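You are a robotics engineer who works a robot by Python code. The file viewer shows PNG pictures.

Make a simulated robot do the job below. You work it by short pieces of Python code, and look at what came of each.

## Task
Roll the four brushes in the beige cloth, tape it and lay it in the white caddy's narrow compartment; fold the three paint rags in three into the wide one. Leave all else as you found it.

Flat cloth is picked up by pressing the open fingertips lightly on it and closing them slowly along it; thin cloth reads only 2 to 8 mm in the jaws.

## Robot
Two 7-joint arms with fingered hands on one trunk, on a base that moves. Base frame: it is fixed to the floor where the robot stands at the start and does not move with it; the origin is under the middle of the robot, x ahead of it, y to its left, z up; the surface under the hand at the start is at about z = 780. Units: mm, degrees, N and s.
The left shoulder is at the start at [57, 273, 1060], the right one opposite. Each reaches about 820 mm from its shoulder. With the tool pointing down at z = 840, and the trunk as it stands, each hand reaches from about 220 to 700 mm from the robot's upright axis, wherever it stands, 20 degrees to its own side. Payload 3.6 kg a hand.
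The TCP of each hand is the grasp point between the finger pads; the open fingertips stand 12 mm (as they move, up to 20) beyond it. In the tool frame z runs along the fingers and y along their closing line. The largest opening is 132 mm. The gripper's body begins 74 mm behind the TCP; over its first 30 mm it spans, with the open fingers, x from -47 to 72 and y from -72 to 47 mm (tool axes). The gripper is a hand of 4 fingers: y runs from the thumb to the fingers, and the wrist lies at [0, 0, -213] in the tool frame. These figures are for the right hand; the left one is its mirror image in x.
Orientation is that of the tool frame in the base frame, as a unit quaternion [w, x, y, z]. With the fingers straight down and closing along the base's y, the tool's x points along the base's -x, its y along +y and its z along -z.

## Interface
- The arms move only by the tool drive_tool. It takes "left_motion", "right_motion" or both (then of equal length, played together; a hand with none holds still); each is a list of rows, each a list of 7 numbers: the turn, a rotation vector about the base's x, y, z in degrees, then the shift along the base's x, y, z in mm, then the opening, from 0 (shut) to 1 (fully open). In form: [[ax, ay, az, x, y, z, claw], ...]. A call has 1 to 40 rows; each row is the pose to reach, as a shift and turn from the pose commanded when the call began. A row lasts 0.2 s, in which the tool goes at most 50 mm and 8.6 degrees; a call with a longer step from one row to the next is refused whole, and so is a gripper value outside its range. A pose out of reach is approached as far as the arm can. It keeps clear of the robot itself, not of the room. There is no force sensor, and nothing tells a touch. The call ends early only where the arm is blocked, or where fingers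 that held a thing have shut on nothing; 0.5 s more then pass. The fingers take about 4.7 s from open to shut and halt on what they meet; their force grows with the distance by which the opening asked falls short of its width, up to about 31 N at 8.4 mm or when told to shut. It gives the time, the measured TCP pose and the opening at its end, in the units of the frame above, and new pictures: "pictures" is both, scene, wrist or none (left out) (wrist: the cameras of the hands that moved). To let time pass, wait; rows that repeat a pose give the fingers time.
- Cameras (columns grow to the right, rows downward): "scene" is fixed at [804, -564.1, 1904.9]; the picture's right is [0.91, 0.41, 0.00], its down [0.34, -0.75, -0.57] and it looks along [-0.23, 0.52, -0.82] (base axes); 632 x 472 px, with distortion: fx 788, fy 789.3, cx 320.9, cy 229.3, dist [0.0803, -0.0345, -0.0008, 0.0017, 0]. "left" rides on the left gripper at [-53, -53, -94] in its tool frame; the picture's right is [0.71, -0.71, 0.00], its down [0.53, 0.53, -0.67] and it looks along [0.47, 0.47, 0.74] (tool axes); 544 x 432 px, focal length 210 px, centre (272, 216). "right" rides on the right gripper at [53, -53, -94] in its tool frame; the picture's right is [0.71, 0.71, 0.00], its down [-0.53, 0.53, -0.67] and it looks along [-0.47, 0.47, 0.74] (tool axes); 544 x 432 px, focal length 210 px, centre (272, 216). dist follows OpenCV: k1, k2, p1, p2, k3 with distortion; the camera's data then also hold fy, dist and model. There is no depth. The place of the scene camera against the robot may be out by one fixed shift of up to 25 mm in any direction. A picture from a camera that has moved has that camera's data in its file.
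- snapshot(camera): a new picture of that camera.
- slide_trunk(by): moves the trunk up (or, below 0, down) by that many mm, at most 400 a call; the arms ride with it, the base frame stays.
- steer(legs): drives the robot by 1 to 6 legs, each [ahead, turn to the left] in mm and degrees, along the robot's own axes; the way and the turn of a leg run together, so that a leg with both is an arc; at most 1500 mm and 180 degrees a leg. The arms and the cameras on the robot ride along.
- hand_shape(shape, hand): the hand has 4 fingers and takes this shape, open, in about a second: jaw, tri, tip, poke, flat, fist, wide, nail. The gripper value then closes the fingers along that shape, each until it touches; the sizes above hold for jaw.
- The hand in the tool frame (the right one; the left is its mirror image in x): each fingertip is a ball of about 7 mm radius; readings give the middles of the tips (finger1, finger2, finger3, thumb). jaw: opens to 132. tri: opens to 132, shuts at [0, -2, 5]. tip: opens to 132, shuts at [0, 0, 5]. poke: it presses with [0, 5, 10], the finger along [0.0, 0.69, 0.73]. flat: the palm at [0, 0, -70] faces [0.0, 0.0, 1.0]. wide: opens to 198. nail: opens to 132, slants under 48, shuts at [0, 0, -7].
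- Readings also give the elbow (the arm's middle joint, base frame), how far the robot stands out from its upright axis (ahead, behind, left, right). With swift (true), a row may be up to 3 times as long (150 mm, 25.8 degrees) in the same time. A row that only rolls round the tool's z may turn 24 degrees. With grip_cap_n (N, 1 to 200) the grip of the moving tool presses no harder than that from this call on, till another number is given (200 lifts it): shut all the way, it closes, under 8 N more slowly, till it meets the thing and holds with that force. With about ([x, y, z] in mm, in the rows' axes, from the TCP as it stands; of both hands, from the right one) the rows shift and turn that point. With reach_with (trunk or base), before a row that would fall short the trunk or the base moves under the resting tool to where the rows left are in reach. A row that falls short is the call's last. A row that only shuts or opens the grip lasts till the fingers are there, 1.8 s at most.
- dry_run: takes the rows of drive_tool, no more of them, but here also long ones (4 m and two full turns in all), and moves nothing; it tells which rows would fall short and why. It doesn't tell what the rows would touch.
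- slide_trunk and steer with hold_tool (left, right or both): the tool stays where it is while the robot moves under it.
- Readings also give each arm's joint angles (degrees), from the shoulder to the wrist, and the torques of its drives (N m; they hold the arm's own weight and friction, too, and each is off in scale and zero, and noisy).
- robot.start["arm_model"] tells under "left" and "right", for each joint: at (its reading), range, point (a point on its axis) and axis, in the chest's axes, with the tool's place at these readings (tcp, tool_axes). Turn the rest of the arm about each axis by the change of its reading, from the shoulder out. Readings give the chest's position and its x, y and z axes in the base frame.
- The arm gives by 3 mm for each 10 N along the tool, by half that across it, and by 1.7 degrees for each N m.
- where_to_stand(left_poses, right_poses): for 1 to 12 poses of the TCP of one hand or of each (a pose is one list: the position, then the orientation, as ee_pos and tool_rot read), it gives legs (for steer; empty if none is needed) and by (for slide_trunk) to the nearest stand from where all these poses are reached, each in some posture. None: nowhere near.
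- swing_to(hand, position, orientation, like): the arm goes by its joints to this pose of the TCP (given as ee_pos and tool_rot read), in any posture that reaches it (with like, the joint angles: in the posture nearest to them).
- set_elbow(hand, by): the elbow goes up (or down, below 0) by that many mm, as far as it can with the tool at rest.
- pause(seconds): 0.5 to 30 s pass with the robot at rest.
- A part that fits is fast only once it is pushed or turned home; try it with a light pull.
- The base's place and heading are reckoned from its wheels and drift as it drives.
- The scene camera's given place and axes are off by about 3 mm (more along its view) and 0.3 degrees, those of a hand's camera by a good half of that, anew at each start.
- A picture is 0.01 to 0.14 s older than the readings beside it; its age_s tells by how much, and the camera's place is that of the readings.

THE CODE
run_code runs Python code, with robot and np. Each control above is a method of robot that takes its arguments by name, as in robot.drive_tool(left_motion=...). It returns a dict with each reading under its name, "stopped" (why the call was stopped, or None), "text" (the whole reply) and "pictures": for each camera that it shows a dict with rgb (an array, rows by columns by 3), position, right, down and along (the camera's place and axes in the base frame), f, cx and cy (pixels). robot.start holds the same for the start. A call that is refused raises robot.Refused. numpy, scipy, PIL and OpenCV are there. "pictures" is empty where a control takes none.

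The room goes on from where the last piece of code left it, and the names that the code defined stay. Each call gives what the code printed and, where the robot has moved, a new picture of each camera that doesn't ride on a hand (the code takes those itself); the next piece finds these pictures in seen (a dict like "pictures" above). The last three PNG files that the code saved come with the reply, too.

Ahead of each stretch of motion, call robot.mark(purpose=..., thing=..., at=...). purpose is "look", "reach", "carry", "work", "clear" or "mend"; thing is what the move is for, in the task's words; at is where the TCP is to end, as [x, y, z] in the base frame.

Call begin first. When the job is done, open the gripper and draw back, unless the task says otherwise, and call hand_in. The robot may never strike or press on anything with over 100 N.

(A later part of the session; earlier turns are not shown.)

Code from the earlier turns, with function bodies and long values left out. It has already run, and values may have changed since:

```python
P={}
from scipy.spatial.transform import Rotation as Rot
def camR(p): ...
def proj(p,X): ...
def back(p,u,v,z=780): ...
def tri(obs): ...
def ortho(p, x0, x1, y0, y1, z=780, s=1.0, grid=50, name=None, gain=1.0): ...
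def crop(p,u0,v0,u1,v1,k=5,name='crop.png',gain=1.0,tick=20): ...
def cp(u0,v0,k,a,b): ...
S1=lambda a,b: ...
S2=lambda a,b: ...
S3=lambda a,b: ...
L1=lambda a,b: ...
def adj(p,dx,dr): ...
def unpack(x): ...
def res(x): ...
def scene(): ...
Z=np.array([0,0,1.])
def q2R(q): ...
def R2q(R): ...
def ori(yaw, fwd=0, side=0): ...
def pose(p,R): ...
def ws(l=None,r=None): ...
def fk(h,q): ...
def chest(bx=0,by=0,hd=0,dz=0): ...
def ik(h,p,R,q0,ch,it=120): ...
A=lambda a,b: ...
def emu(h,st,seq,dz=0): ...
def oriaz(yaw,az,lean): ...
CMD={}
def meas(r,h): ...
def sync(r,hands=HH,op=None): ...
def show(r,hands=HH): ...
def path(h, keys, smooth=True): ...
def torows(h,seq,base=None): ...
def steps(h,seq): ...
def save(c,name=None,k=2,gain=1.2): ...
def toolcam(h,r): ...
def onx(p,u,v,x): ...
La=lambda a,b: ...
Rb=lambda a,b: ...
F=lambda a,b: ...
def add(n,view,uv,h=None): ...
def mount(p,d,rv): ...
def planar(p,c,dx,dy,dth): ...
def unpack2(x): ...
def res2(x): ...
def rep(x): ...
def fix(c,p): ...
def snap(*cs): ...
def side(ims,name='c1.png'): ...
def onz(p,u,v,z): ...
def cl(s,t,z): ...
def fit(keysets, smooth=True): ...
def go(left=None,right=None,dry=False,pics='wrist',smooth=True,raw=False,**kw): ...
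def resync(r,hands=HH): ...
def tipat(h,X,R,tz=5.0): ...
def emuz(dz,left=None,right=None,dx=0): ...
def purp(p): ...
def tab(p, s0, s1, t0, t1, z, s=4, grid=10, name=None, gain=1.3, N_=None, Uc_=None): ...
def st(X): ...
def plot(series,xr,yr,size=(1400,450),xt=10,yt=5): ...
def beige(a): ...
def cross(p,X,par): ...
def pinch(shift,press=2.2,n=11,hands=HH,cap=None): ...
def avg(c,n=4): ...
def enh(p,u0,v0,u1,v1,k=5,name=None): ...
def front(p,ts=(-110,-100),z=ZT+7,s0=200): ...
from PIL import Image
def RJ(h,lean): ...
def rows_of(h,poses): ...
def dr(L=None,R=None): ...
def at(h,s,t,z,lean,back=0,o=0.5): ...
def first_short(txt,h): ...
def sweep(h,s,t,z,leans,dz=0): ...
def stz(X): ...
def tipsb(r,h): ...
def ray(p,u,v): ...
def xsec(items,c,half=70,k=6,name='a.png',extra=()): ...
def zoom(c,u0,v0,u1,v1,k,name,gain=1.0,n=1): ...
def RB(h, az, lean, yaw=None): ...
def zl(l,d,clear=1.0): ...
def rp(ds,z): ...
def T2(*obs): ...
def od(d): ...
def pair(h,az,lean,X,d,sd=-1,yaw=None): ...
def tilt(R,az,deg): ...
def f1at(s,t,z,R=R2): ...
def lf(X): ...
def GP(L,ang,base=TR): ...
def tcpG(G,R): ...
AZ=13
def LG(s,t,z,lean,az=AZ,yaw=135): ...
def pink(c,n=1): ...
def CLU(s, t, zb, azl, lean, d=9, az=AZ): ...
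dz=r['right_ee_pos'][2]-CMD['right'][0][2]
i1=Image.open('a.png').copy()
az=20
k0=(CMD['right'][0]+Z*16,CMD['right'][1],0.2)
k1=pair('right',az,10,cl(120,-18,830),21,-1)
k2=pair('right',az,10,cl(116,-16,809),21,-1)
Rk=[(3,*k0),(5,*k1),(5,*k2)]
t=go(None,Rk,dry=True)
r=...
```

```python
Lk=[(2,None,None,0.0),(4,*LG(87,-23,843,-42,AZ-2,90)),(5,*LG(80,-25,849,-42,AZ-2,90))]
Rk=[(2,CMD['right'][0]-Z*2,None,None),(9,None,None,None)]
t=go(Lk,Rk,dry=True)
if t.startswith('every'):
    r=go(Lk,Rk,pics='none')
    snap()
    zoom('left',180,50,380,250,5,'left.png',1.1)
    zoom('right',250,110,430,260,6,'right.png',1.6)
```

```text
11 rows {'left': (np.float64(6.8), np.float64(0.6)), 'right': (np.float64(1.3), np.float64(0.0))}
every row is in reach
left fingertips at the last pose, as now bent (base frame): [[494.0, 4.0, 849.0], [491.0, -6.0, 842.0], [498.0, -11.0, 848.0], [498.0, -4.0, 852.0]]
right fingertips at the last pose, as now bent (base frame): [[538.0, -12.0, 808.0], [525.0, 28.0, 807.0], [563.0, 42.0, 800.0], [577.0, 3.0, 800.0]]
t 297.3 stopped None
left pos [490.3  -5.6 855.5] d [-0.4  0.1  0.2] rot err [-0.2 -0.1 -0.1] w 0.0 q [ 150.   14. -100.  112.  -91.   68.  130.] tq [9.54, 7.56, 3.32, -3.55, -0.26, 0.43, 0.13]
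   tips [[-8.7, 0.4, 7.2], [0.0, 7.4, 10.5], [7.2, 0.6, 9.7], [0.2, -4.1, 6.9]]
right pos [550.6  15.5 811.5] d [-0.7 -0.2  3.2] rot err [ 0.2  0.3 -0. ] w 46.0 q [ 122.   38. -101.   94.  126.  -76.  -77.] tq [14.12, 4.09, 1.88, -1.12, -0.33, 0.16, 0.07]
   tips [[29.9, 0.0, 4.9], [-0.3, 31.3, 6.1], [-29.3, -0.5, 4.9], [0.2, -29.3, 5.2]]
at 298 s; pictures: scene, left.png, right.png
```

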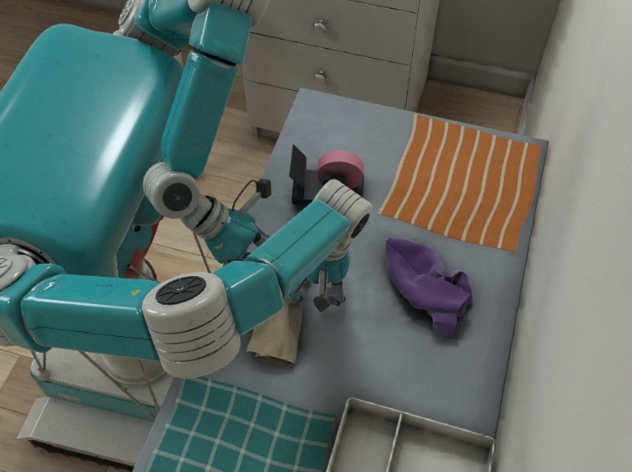

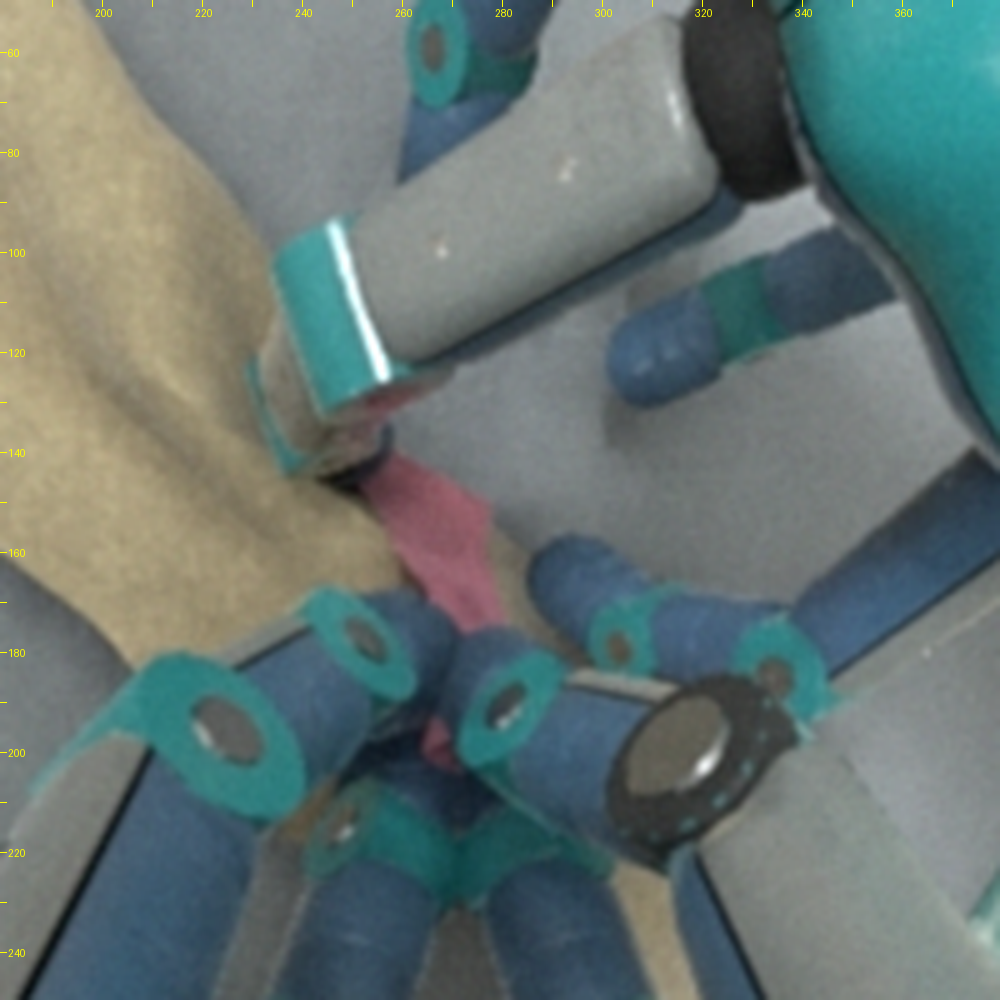

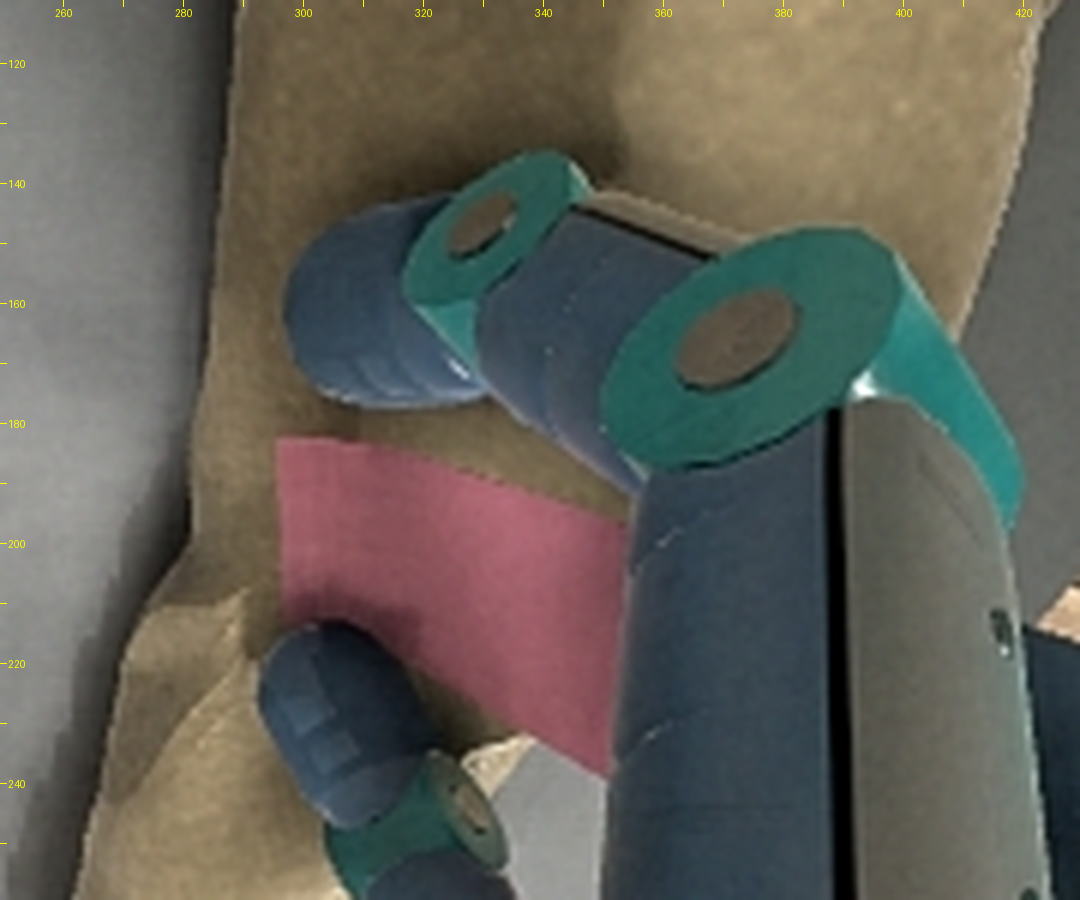

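```python
T2(('right',295.7,182.3),('left',277.5,150.5))
for u,v in ((295.7,182.3),(297,212),(281.5,185),(312,184)): print(np.round(stz(back(P['right'],u,v,805)),1))
for u,v in ((180,161),(207,183)): print([np.round(stz(back(P['left'],u,v,z)),1) for z in (786,795)])
for u,v in ((420,120),(410,165),(337,232)): print([np.round(stz(back(P['right'],u,v,z)),1) for z in (786,795,803)])
tab(P['left'],40,170,-70,100,795,s=5,grid=10,name='a.png',gain=1.1)
tab(P['right'],40,170,-130,40,795,s=5,grid=10,name='b.png',gain=1.6)
zoom('scene',235,280,335,380,8,'c.png',1.4)
```

```text
[124.  -23.2 806. ] [1.2 1.2]
[124.3 -21.6 805. ]
[116.2   0.3 805. ]
[132.1 -18.8 805. ]
[113.9 -21.6 805. ]
[array([ 68.3,  23.9, 786. ]), array([ 67.2,  24.1, 795. ])]
[array([ 68.4,  -0.9, 786. ]), array([ 67.3,   0.5, 795. ])]
[array([ 49.4, -63.4, 786. ]), array([ 58.8, -64.7, 795. ]), array([ 67.1, -65.8, 803. ])]
[array([ 33.3, -34.6, 786. ]), array([ 44. , -38.1, 795. ]), array([ 53.4, -41.2, 803. ])]
[array([ 59.8,  36.2, 786. ]), array([ 68.4,  27.3, 795. ]), array([ 76. ,  19.3, 803. ])]
at 298 s; pictures: a.png, b.png, c.png
```

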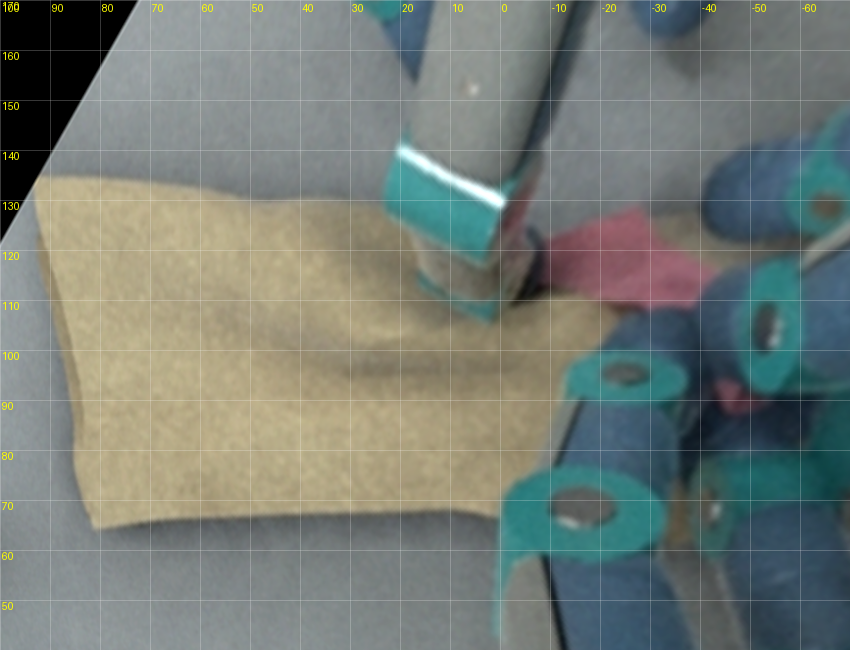

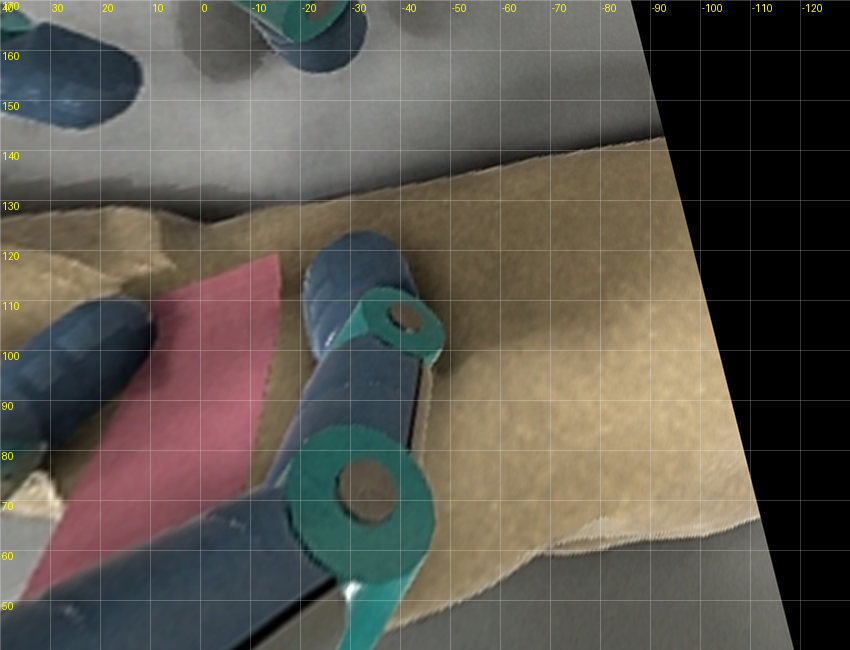

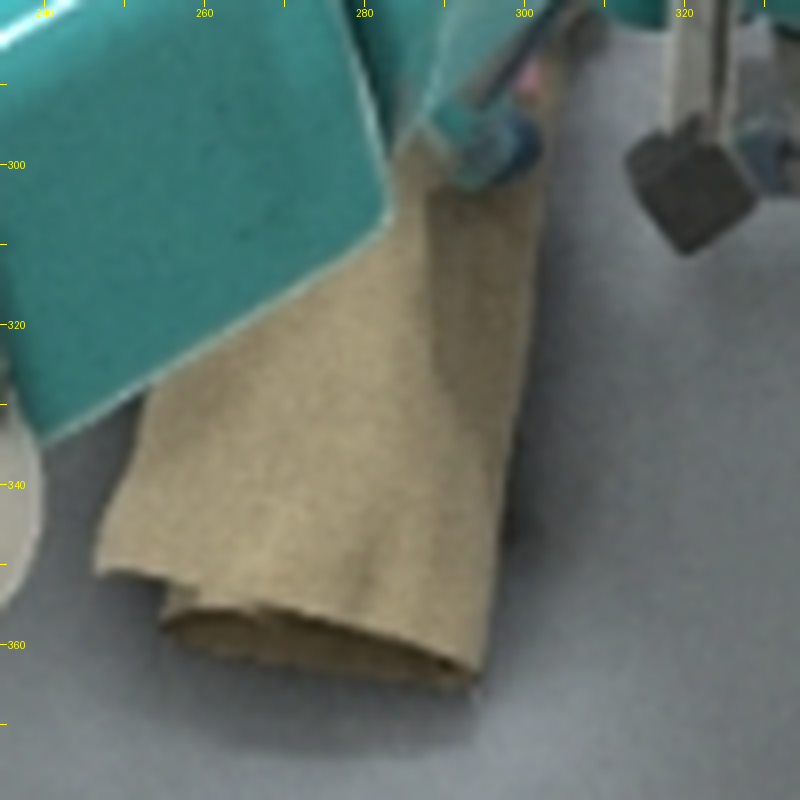

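```python
Lk=[(6,*LG(88,-20,864,-40,AZ-2,90))]
t=go(Lk,None,dry=True)
if t.startswith('every'):
    r=go(Lk,None,pics='none'); show(r,('right',))
    snap()
    zoom('left',180,50,380,250,5,'left.png',1.1)
    zoom('right',220,20,470,290,4,'right.png',1.6)
```

```text
6 rows {'left': (np.float64(3.0), np.float64(0.3))}
every row is in reach
left fingertips at the last pose, as now bent (base frame): [[501.0, 10.0, 864.0], [498.0, 0.0, 857.0], [506.0, -6.0, 863.0], [505.0, 2.0, 867.0]]
t 299.2 stopped None
left pos [498.1   0.6 870.9] d [-0.2  0.4  0.4] rot err [-0.3  0.1 -0.2] w 0.0 q [150.  18. -99. 111. -88.  68. 125.] tq [9.36, 7.11, 2.64, -3.38, -0.3, 0.42, 0.13]
   tips [[-8.7, 0.4, 7.2], [0.0, 7.4, 10.5], [7.2, 0.6, 9.7], [0.2, -4.1, 6.9]]
t 299.2 stopped None
right pos [550.5  16.2 811.1] d [-0.8  0.5  2.8] rot err [ 0.3  0.4 -0. ] w 45.6 q [ 122.   38. -101.   94.  126.  -76.  -77.] tq [13.4, 4.04, 1.88, -1.18, -0.43, 0.07, 0.14]
   tips [[29.9, 0.0, 4.9], [-0.2, 28.5, 5.2], [-29.3, -0.5, 4.9], [0.2, -29.3, 5.2]]
at 299 s; pictures: scene, left.png, right.png
```

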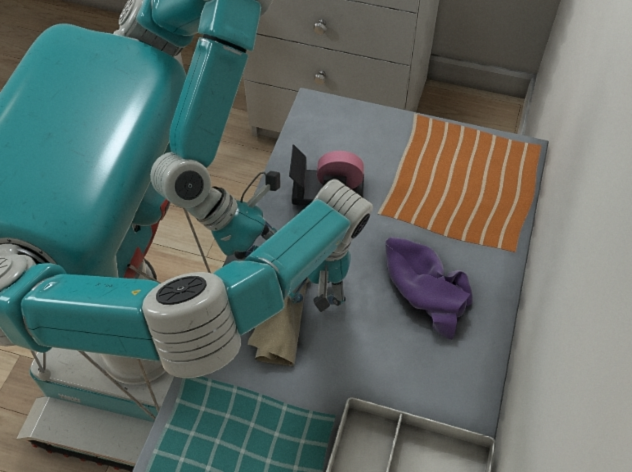

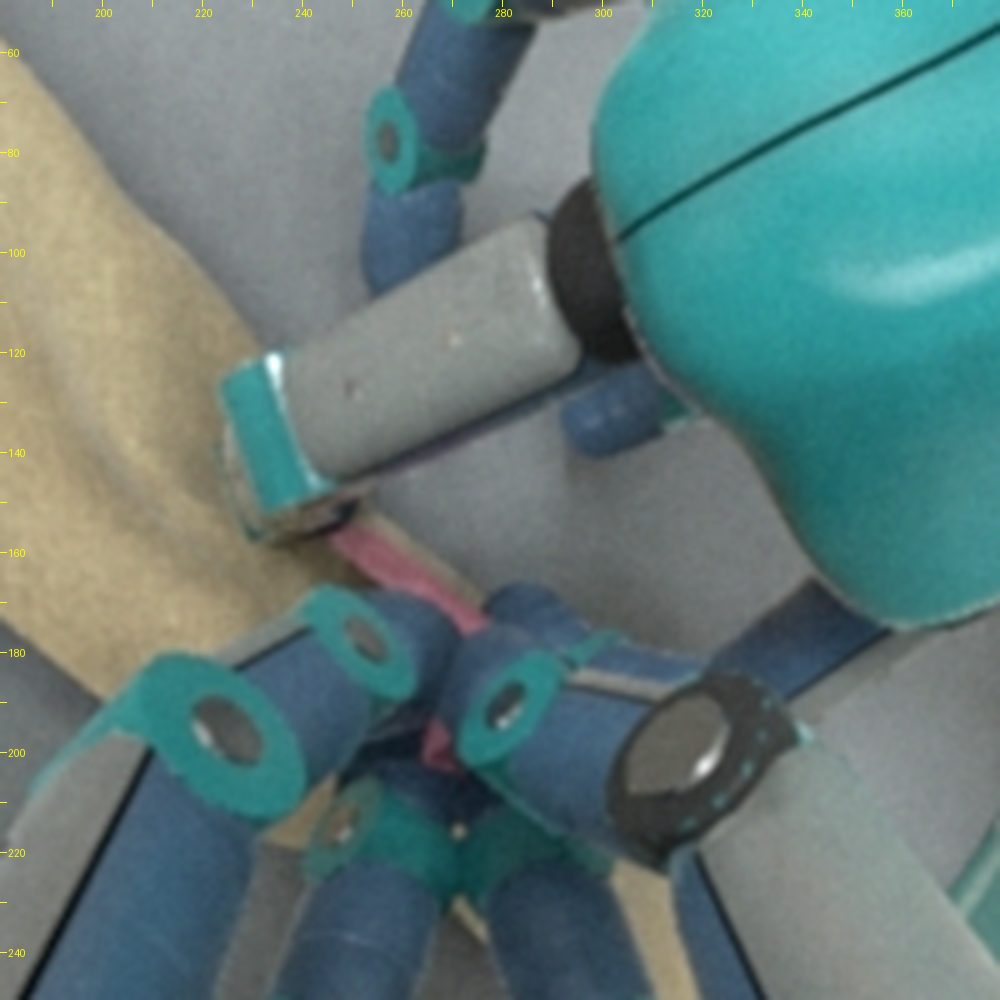

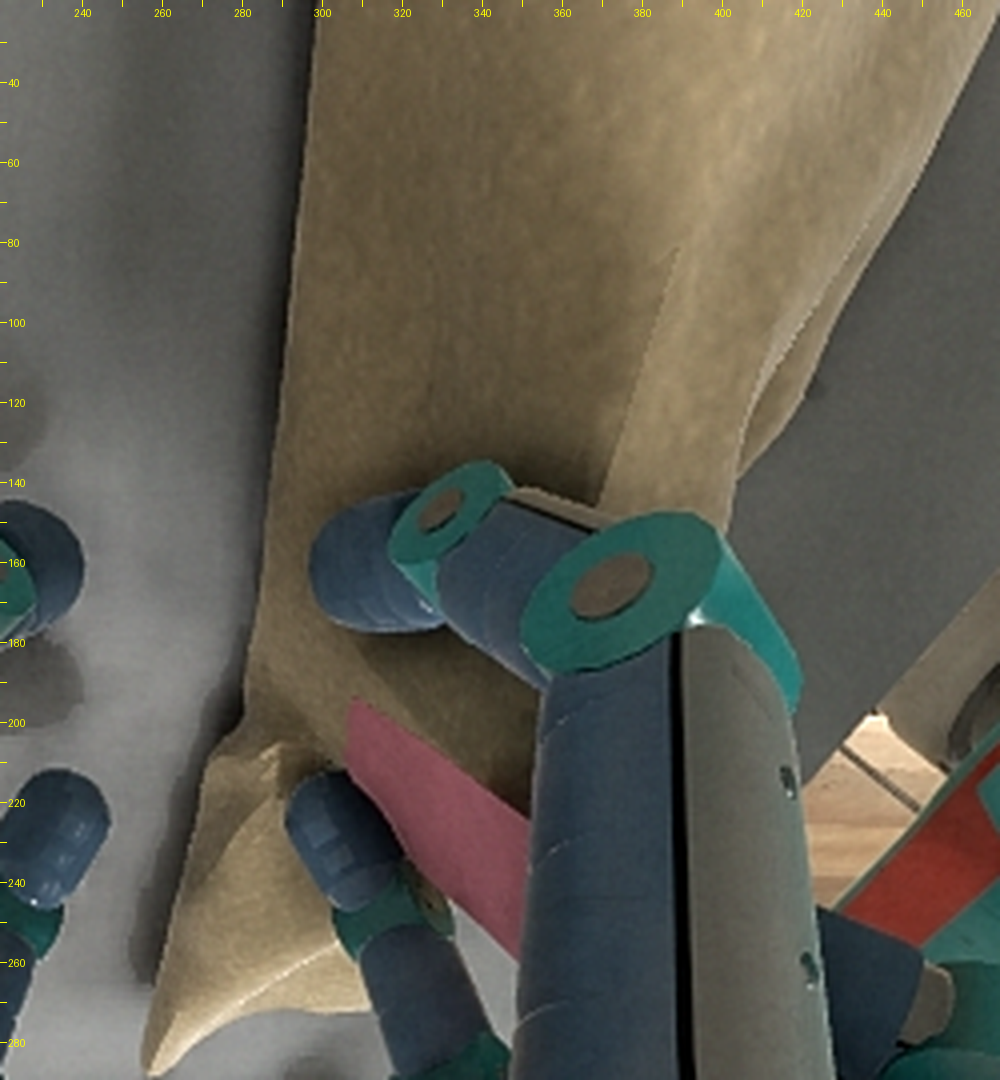

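```python
Lk=[(6,*LG(85,-20,875,-39,AZ-2,90))]
Rk=[(2,CMD['right'][0]-Z*1,None,None),(4,None,None,None)]
t=go(Lk,Rk,dry=True)
if t.startswith('every'):
    r=go(Lk,Rk,pics='none')
    snap()
    zoom('left',130,50,380,290,4,'left.png',1.1)
    zoom('right',220,20,470,290,4,'right.png',1.6)
```

```text
6 rows {'left': (np.float64(1.9), np.float64(0.2)), 'right': (np.float64(0.7), np.float64(0.0))}
every row is in reach
left fingertips at the last pose, as now bent (base frame): [[498.0, 10.0, 875.0], [495.0, 0.0, 868.0], [502.0, -6.0, 874.0], [502.0, 1.0, 878.0]]
right fingertips at the last pose, as now bent (base frame): [[538.0, -12.0, 807.0], [525.0, 28.0, 806.0], [563.0, 42.0, 799.0], [577.0, 3.0, 799.0]]
t 300.7 stopped None
left pos [495.1  -0.4 881.6] d [-0.3 -0.3 -0. ] rot err [ 0.1 -0.1 -0.2] w 0.0 q [150.  18. -98. 110. -86.  69. 122.] tq [9.48, 7.65, 3.05, -3.46, -0.27, 0.34, 0.11]
   tips [[-8.7, 0.4, 7.2], [0.0, 7.4, 10.5], [7.2, 0.6, 9.7], [0.2, -4.1, 6.9]]
right pos [550.5  16.3 811.2] d [-0.8  0.6  3.9] rot err [ 0.3  0.4 -0. ] w 45.6 q [ 122.   38. -101.   94.  126.  -76.  -77.] tq [13.99, 4.73, 1.96, -1.32, -0.38, 0.02, 0.01]
   tips [[29.9, 0.0, 4.9], [-0.2, 28.5, 5.2], [-29.3, -0.5, 4.9], [0.2, -29.3, 5.2]]
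at 301 s; pictures: scene, left.png, right.png
```

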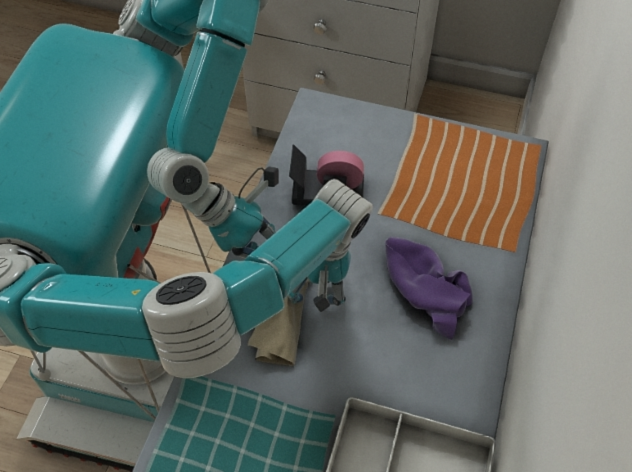

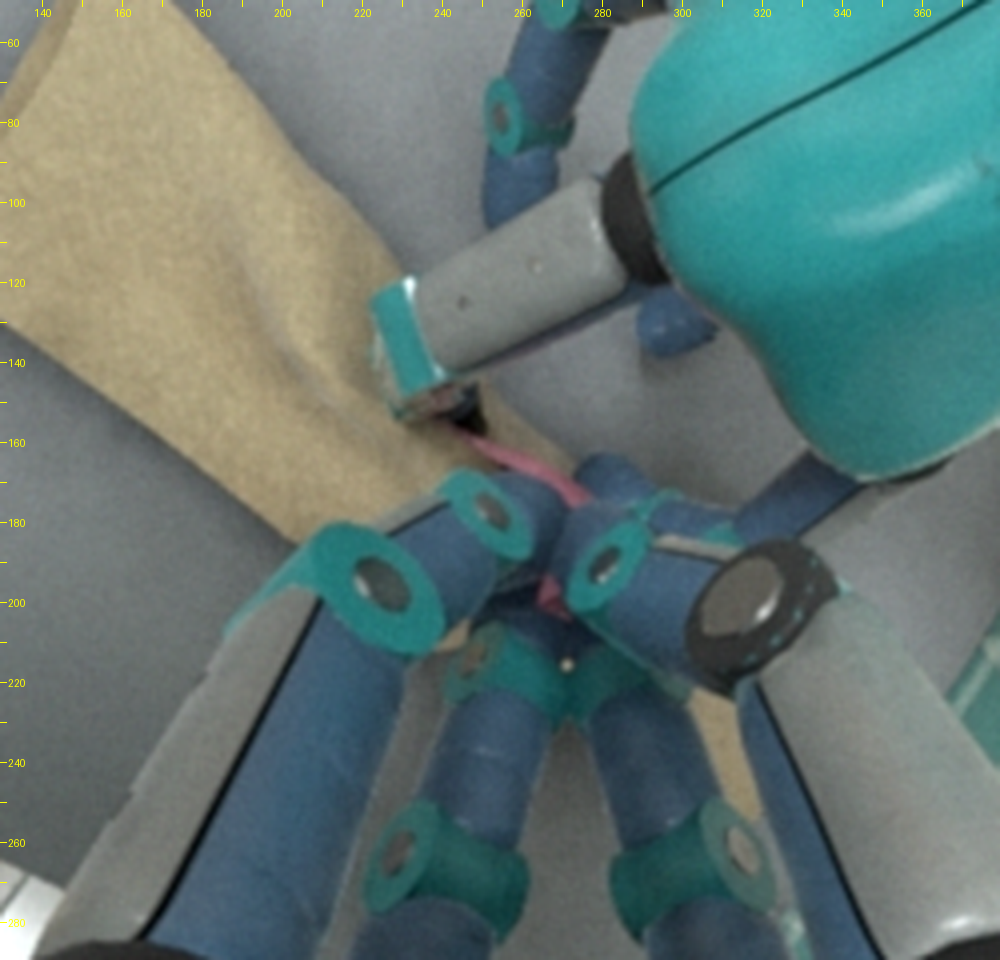

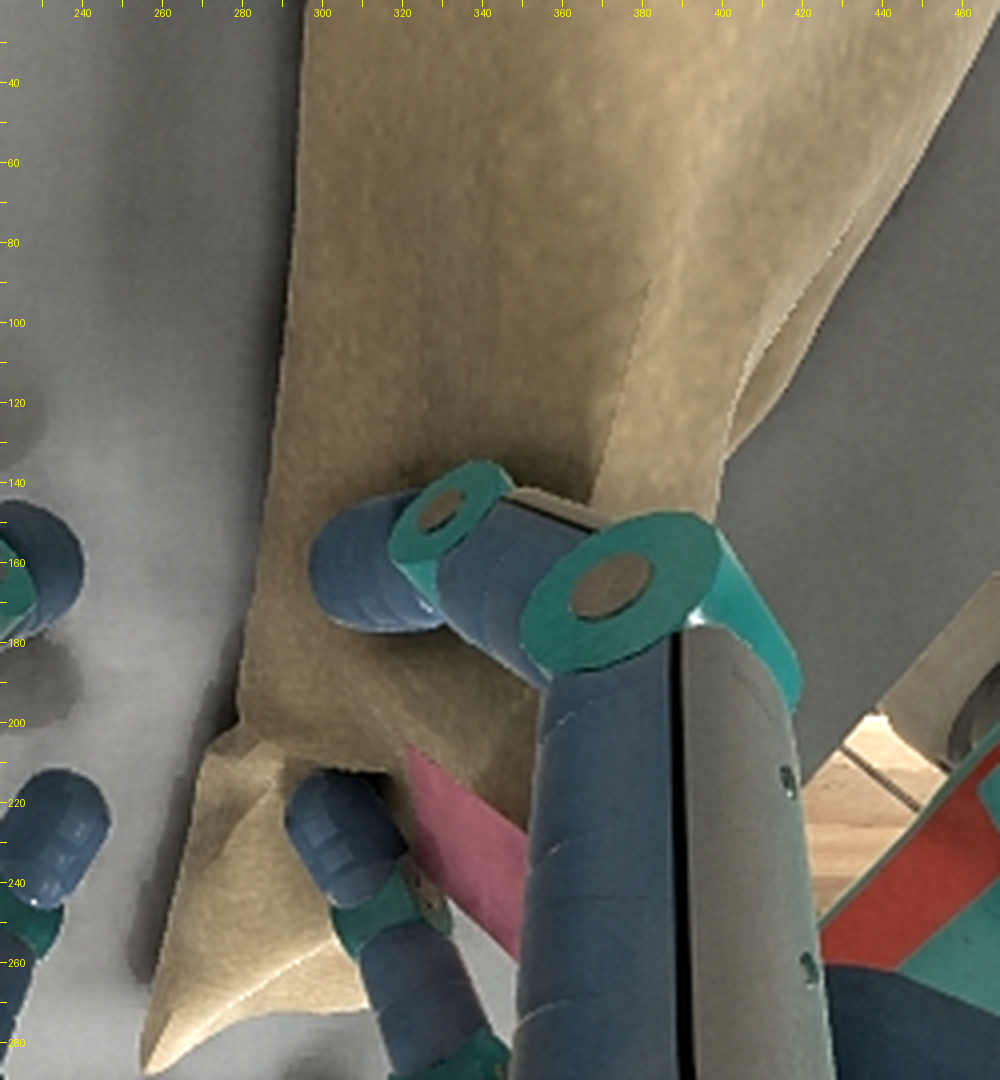

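```python
X=T2(('right',323,229),('left',241,156))
pl,Rl=meas(r,'left')[:2]; G=pl+Rl.apply([0,0,8.5]); print(stz(G),np.linalg.norm(X-G))
o=np.asarray(P['right']['position']); d=ray(P['right'],321,205)
print([(np.round(stz(o+d*lam)).tolist(),round(np.linalg.norm(o+d*lam-G)),round(np.linalg.norm(o+d*lam-X))) for lam in range(110,150,5)])
i1=zoom('right',275,170,365,265,10,'a.png',2.0,n=6)
i2=zoom('left',215,135,295,200,12,'b.png',1.3,n=6)
```

```text
[103.9  -1.2 821.1] [1.1 1.1]
[ 84.63365315 -20.25243439 875.00246148] 60.33730789277904
[([117.0, -22.0, 826.0], 59, 25), ([114.0, -19.0, 822.0], 61, 21), ([112.0, -17.0, 819.0], 63, 17), ([109.0, -14.0, 815.0], 65, 15), ([107.0, -11.0, 812.0], 68, 14), ([104.0, -9.0, 808.0], 71, 15), ([102.0, -6.0, 805.0], 74, 17), ([99.0, -4.0, 801.0], 77, 20)]
at 301 s; pictures: a.png, b.png
```

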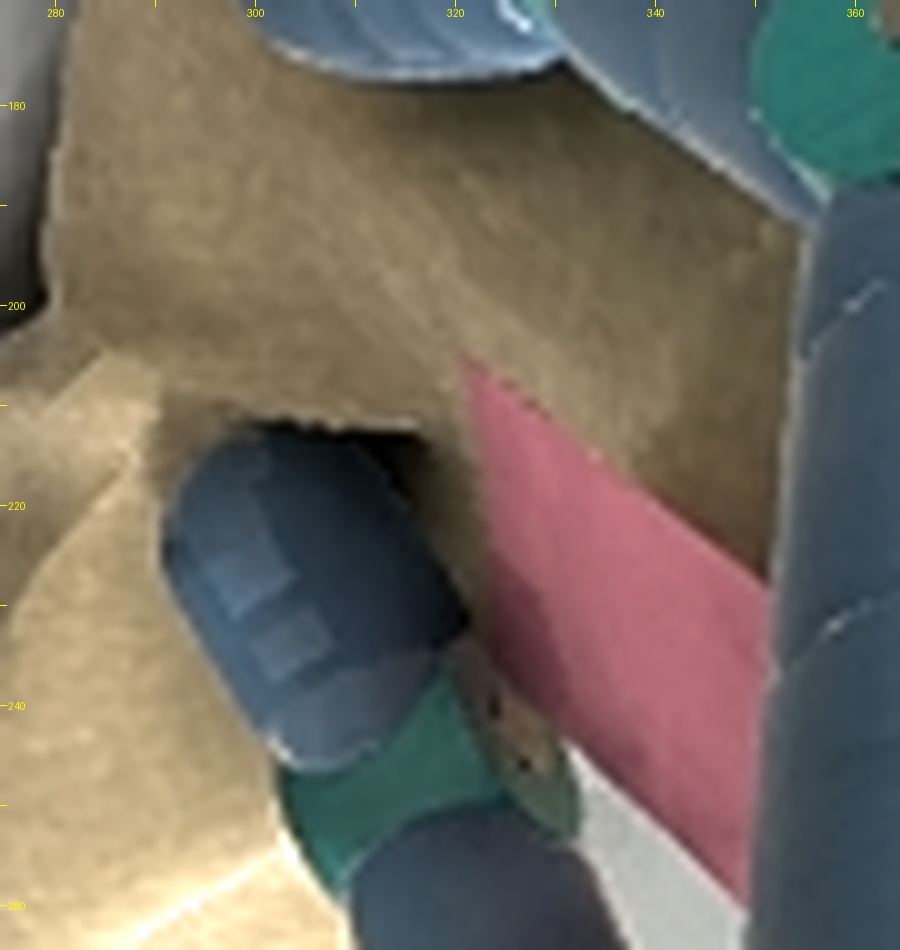

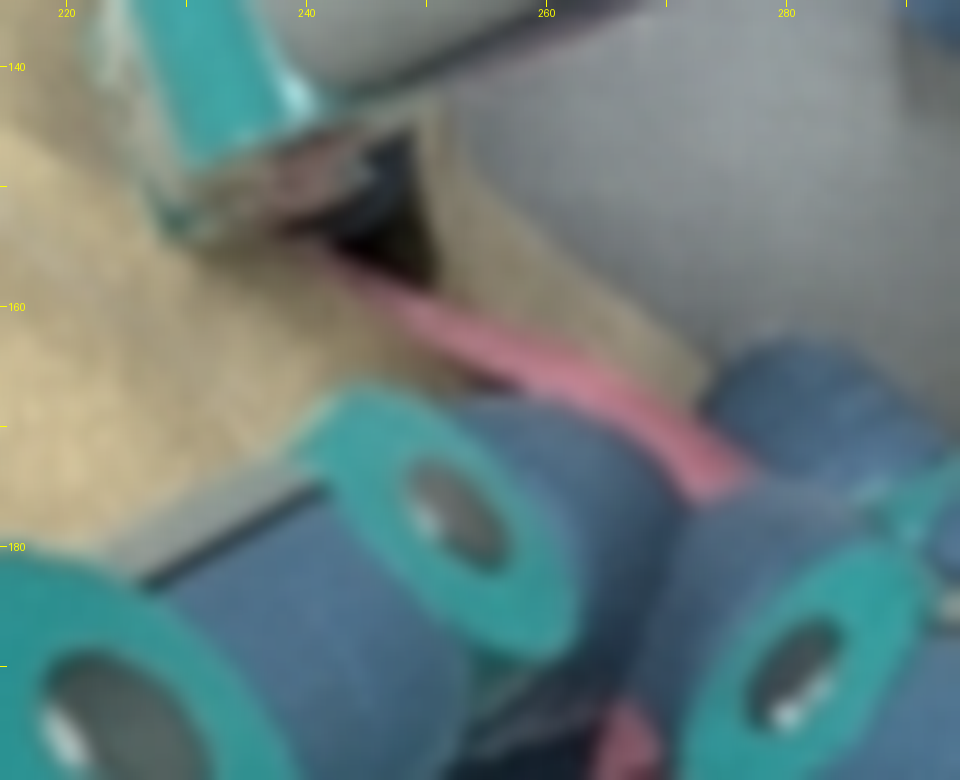

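```python
p,R=CMD['right'][:2]; f1w=p+R.apply([29.9,0,5])
Rn=tilt(R,20,-7); pn=f1w-Rn.apply([29.9,0,5])+Z*0.5
Lk=[(3,None,None,0.0),(7,*LG(81,-21,888,-38,AZ-2,90))]
Rk=[(3,pn,Rn,None),(7,None,None,None)]
t=go(Lk,Rk,dry=True)
if t.startswith('every'):
    r=go(Lk,Rk,pics='none'); print(np.round(tipsb(r,'right'),1))
    snap()
    zoom('left',130,50,380,290,4,'left.png',1.1)
    zoom('right',220,20,470,290,4,'right.png',1.6)
```

```text
10 rows {'left': (np.float64(3.2), np.float64(0.1)), 'right': (np.float64(0.9), np.float64(2.3))}
every row is in reach
left fingertips at the last pose, as now bent (base frame): [[494.0, 8.0, 888.0], [491.0, -2.0, 882.0], [499.0, -7.0, 887.0], [499.0, 0.0, 891.0]]
right fingertips at the last pose, as now bent (base frame): [[538.0, -12.0, 807.0], [525.0, 27.0, 802.0], [563.0, 40.0, 795.0], [577.0, 2.0, 800.0]]
t 303.2 stopped None
left pos [491.7  -2.2 895.2] d [ 0.  -0.7  0.5] rot err [-0.1 -0.1 -0.1] w 0.0 q [151.  20. -97. 110. -83.  69. 120.] tq [9.23, 6.87, 2.76, -3.77, -0.18, 0.28, 0.1]
   tips [[-8.7, 0.4, 7.2], [0.0, 7.4, 10.5], [7.2, 0.6, 9.7], [0.2, -4.1, 6.9]]
right pos [551.2  15.6 805.6] d [-0.1 -0.1  0.4] rot err [-0.   0.1 -0.1] w 46.0 q [ 125.   34. -104.   91.  126.  -79.  -74.] tq [15.84, 6.01, 3.0, -1.96, 0.06, -0.13, 0.07]
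   tips [[29.9, 0.0, 4.9], [-0.2, 29.6, 4.3], [-29.3, -0.5, 4.9], [0.2, -29.3, 5.2]]
[[120.7 -36.6 807.1]
 [111.3   4.3 802.5]
 [151.7  12.3 794.7]
 [160.7 -27.7 799.5]]
at 303 s; pictures: scene, left.png, right.png
```

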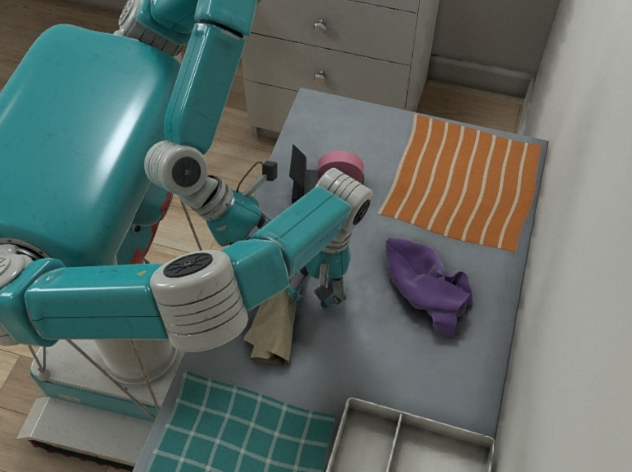

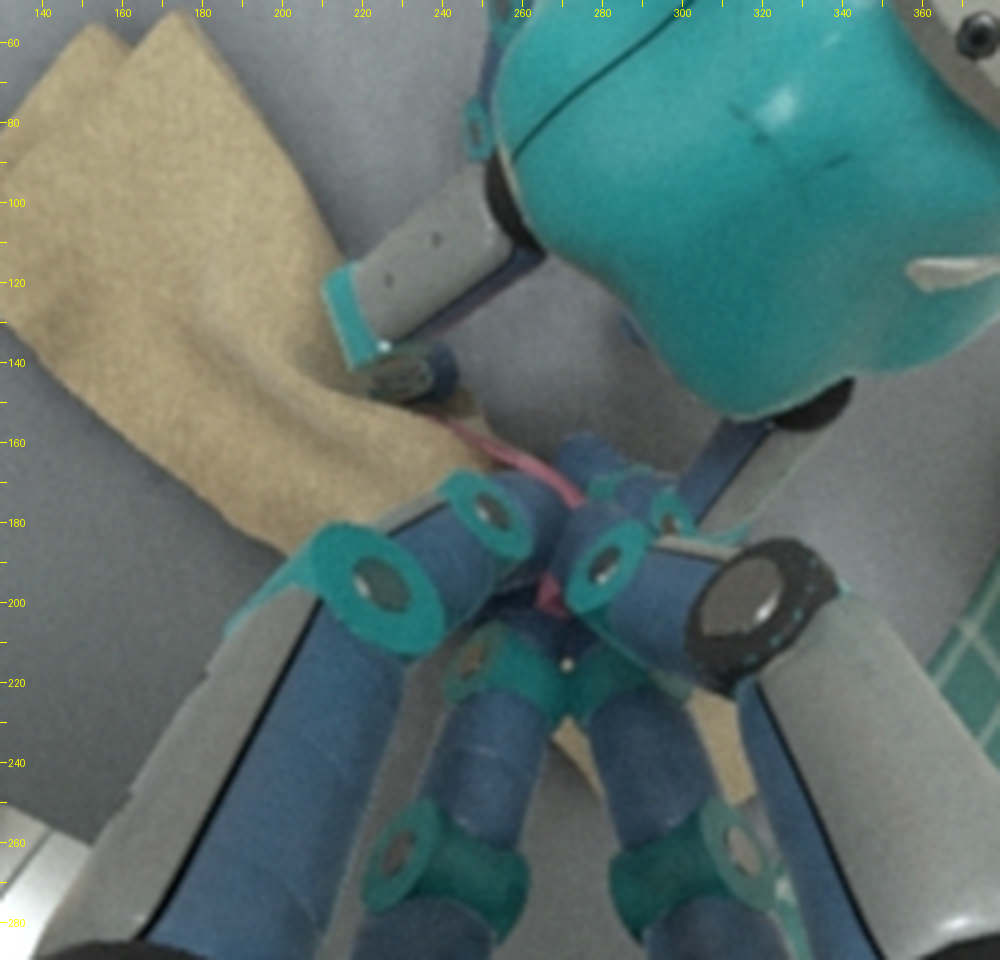

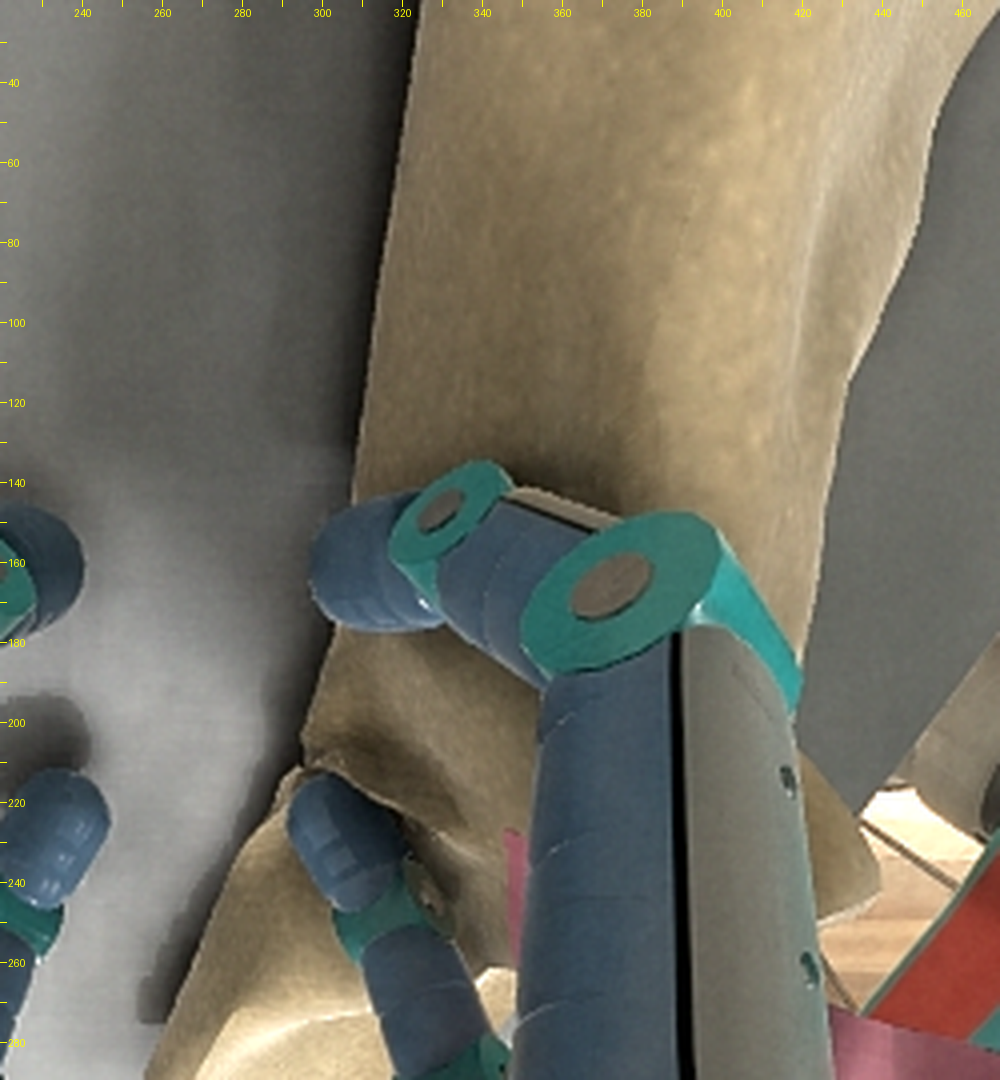

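```python
def LG2(s,t,z,lean,tl,az=AZ-2,yaw=90):
    R=tilt(RB('left',az,lean,yaw),az,-tl); return (cl(s,t,z)-R.apply([0,0,8.5]),R,0.0)
x=LG2(108,16,848,-10,18); print(np.round(x[1].apply([0,0,-100])))
Lk=[(4,*LG2(84,-16,872,-34,3)),(5,*LG2(96,2,858,-22,11)),(5,*LG2(106,16,848,-12,18))]
Rk=[(4,cl(165,-40,835),RB('right',18,10),0.5),(5,cl(150,-85,865),RB('right',14,4),0.62),(5,cl(108,-88,868),RB('right',10,0),0.72)]
t=go(Lk,Rk,dry=True)
if t.startswith('every'):
    r=go(Lk,Rk,pics='none')
    snap()
    Image.fromarray(P['left']['rgb']).resize((1088,864),Image.LANCZOS).save('left.png')
    Image.fromarray(np.clip(P['right']['rgb']*1.4,0,255).astype('uint8')).resize((1088,864),Image.LANCZOS).save('right.png')
    tab(P['right'],30,170,-170,100,798,s=4,grid=10,name='a.png',gain=1.6)
```

```text
[-23.  27.  94.]
14 rows {'left': (np.float64(6.0), np.float64(2.9)), 'right': (np.float64(15.2), np.float64(1.8))}
every row is in reach
left fingertips at the last pose, as now bent (base frame): [[515.0, 47.0, 845.0], [510.0, 36.0, 845.0], [519.0, 32.0, 848.0], [521.0, 40.0, 850.0]]
right fingertips at the last pose, as now bent (base frame): [[514.0, -89.0, 864.0], [507.0, -47.0, 864.0], [548.0, -40.0, 864.0], [555.0, -81.0, 864.0]]
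t 306.7 stopped None
left pos [515.4  41.  856.1] d [ 0.1 -0.2  0.2] rot err [-0.  -0.   0.2] w 0.0 q [130.  40. -94. 113. -77.  53. 102.] tq [11.35, 4.17, 4.72, -2.91, -0.03, -0.07, 0.08]
   tips [[-8.7, 0.4, 7.2], [0.0, 7.4, 10.5], [7.2, 0.6, 9.7], [0.2, -4.1, 6.9]]
right pos [530.8 -64.2 868.4] d [-0.3 -0.1  0.4] rot err [ 0.1 -0.2 -0.1] w 94.0 q [ 133.   58. -104.  116.  122.  -72.  -62.] tq [12.91, 1.67, 3.21, -2.43, 0.05, -0.08, 0.06]
   tips [[53.8, 0.4, 5.2], [0.5, 54.3, 4.8], [-53.4, 0.5, 6.0], [0.5, -54.1, 5.4]]
at 307 s; pictures: scene, left.png, right.png, a.png
```

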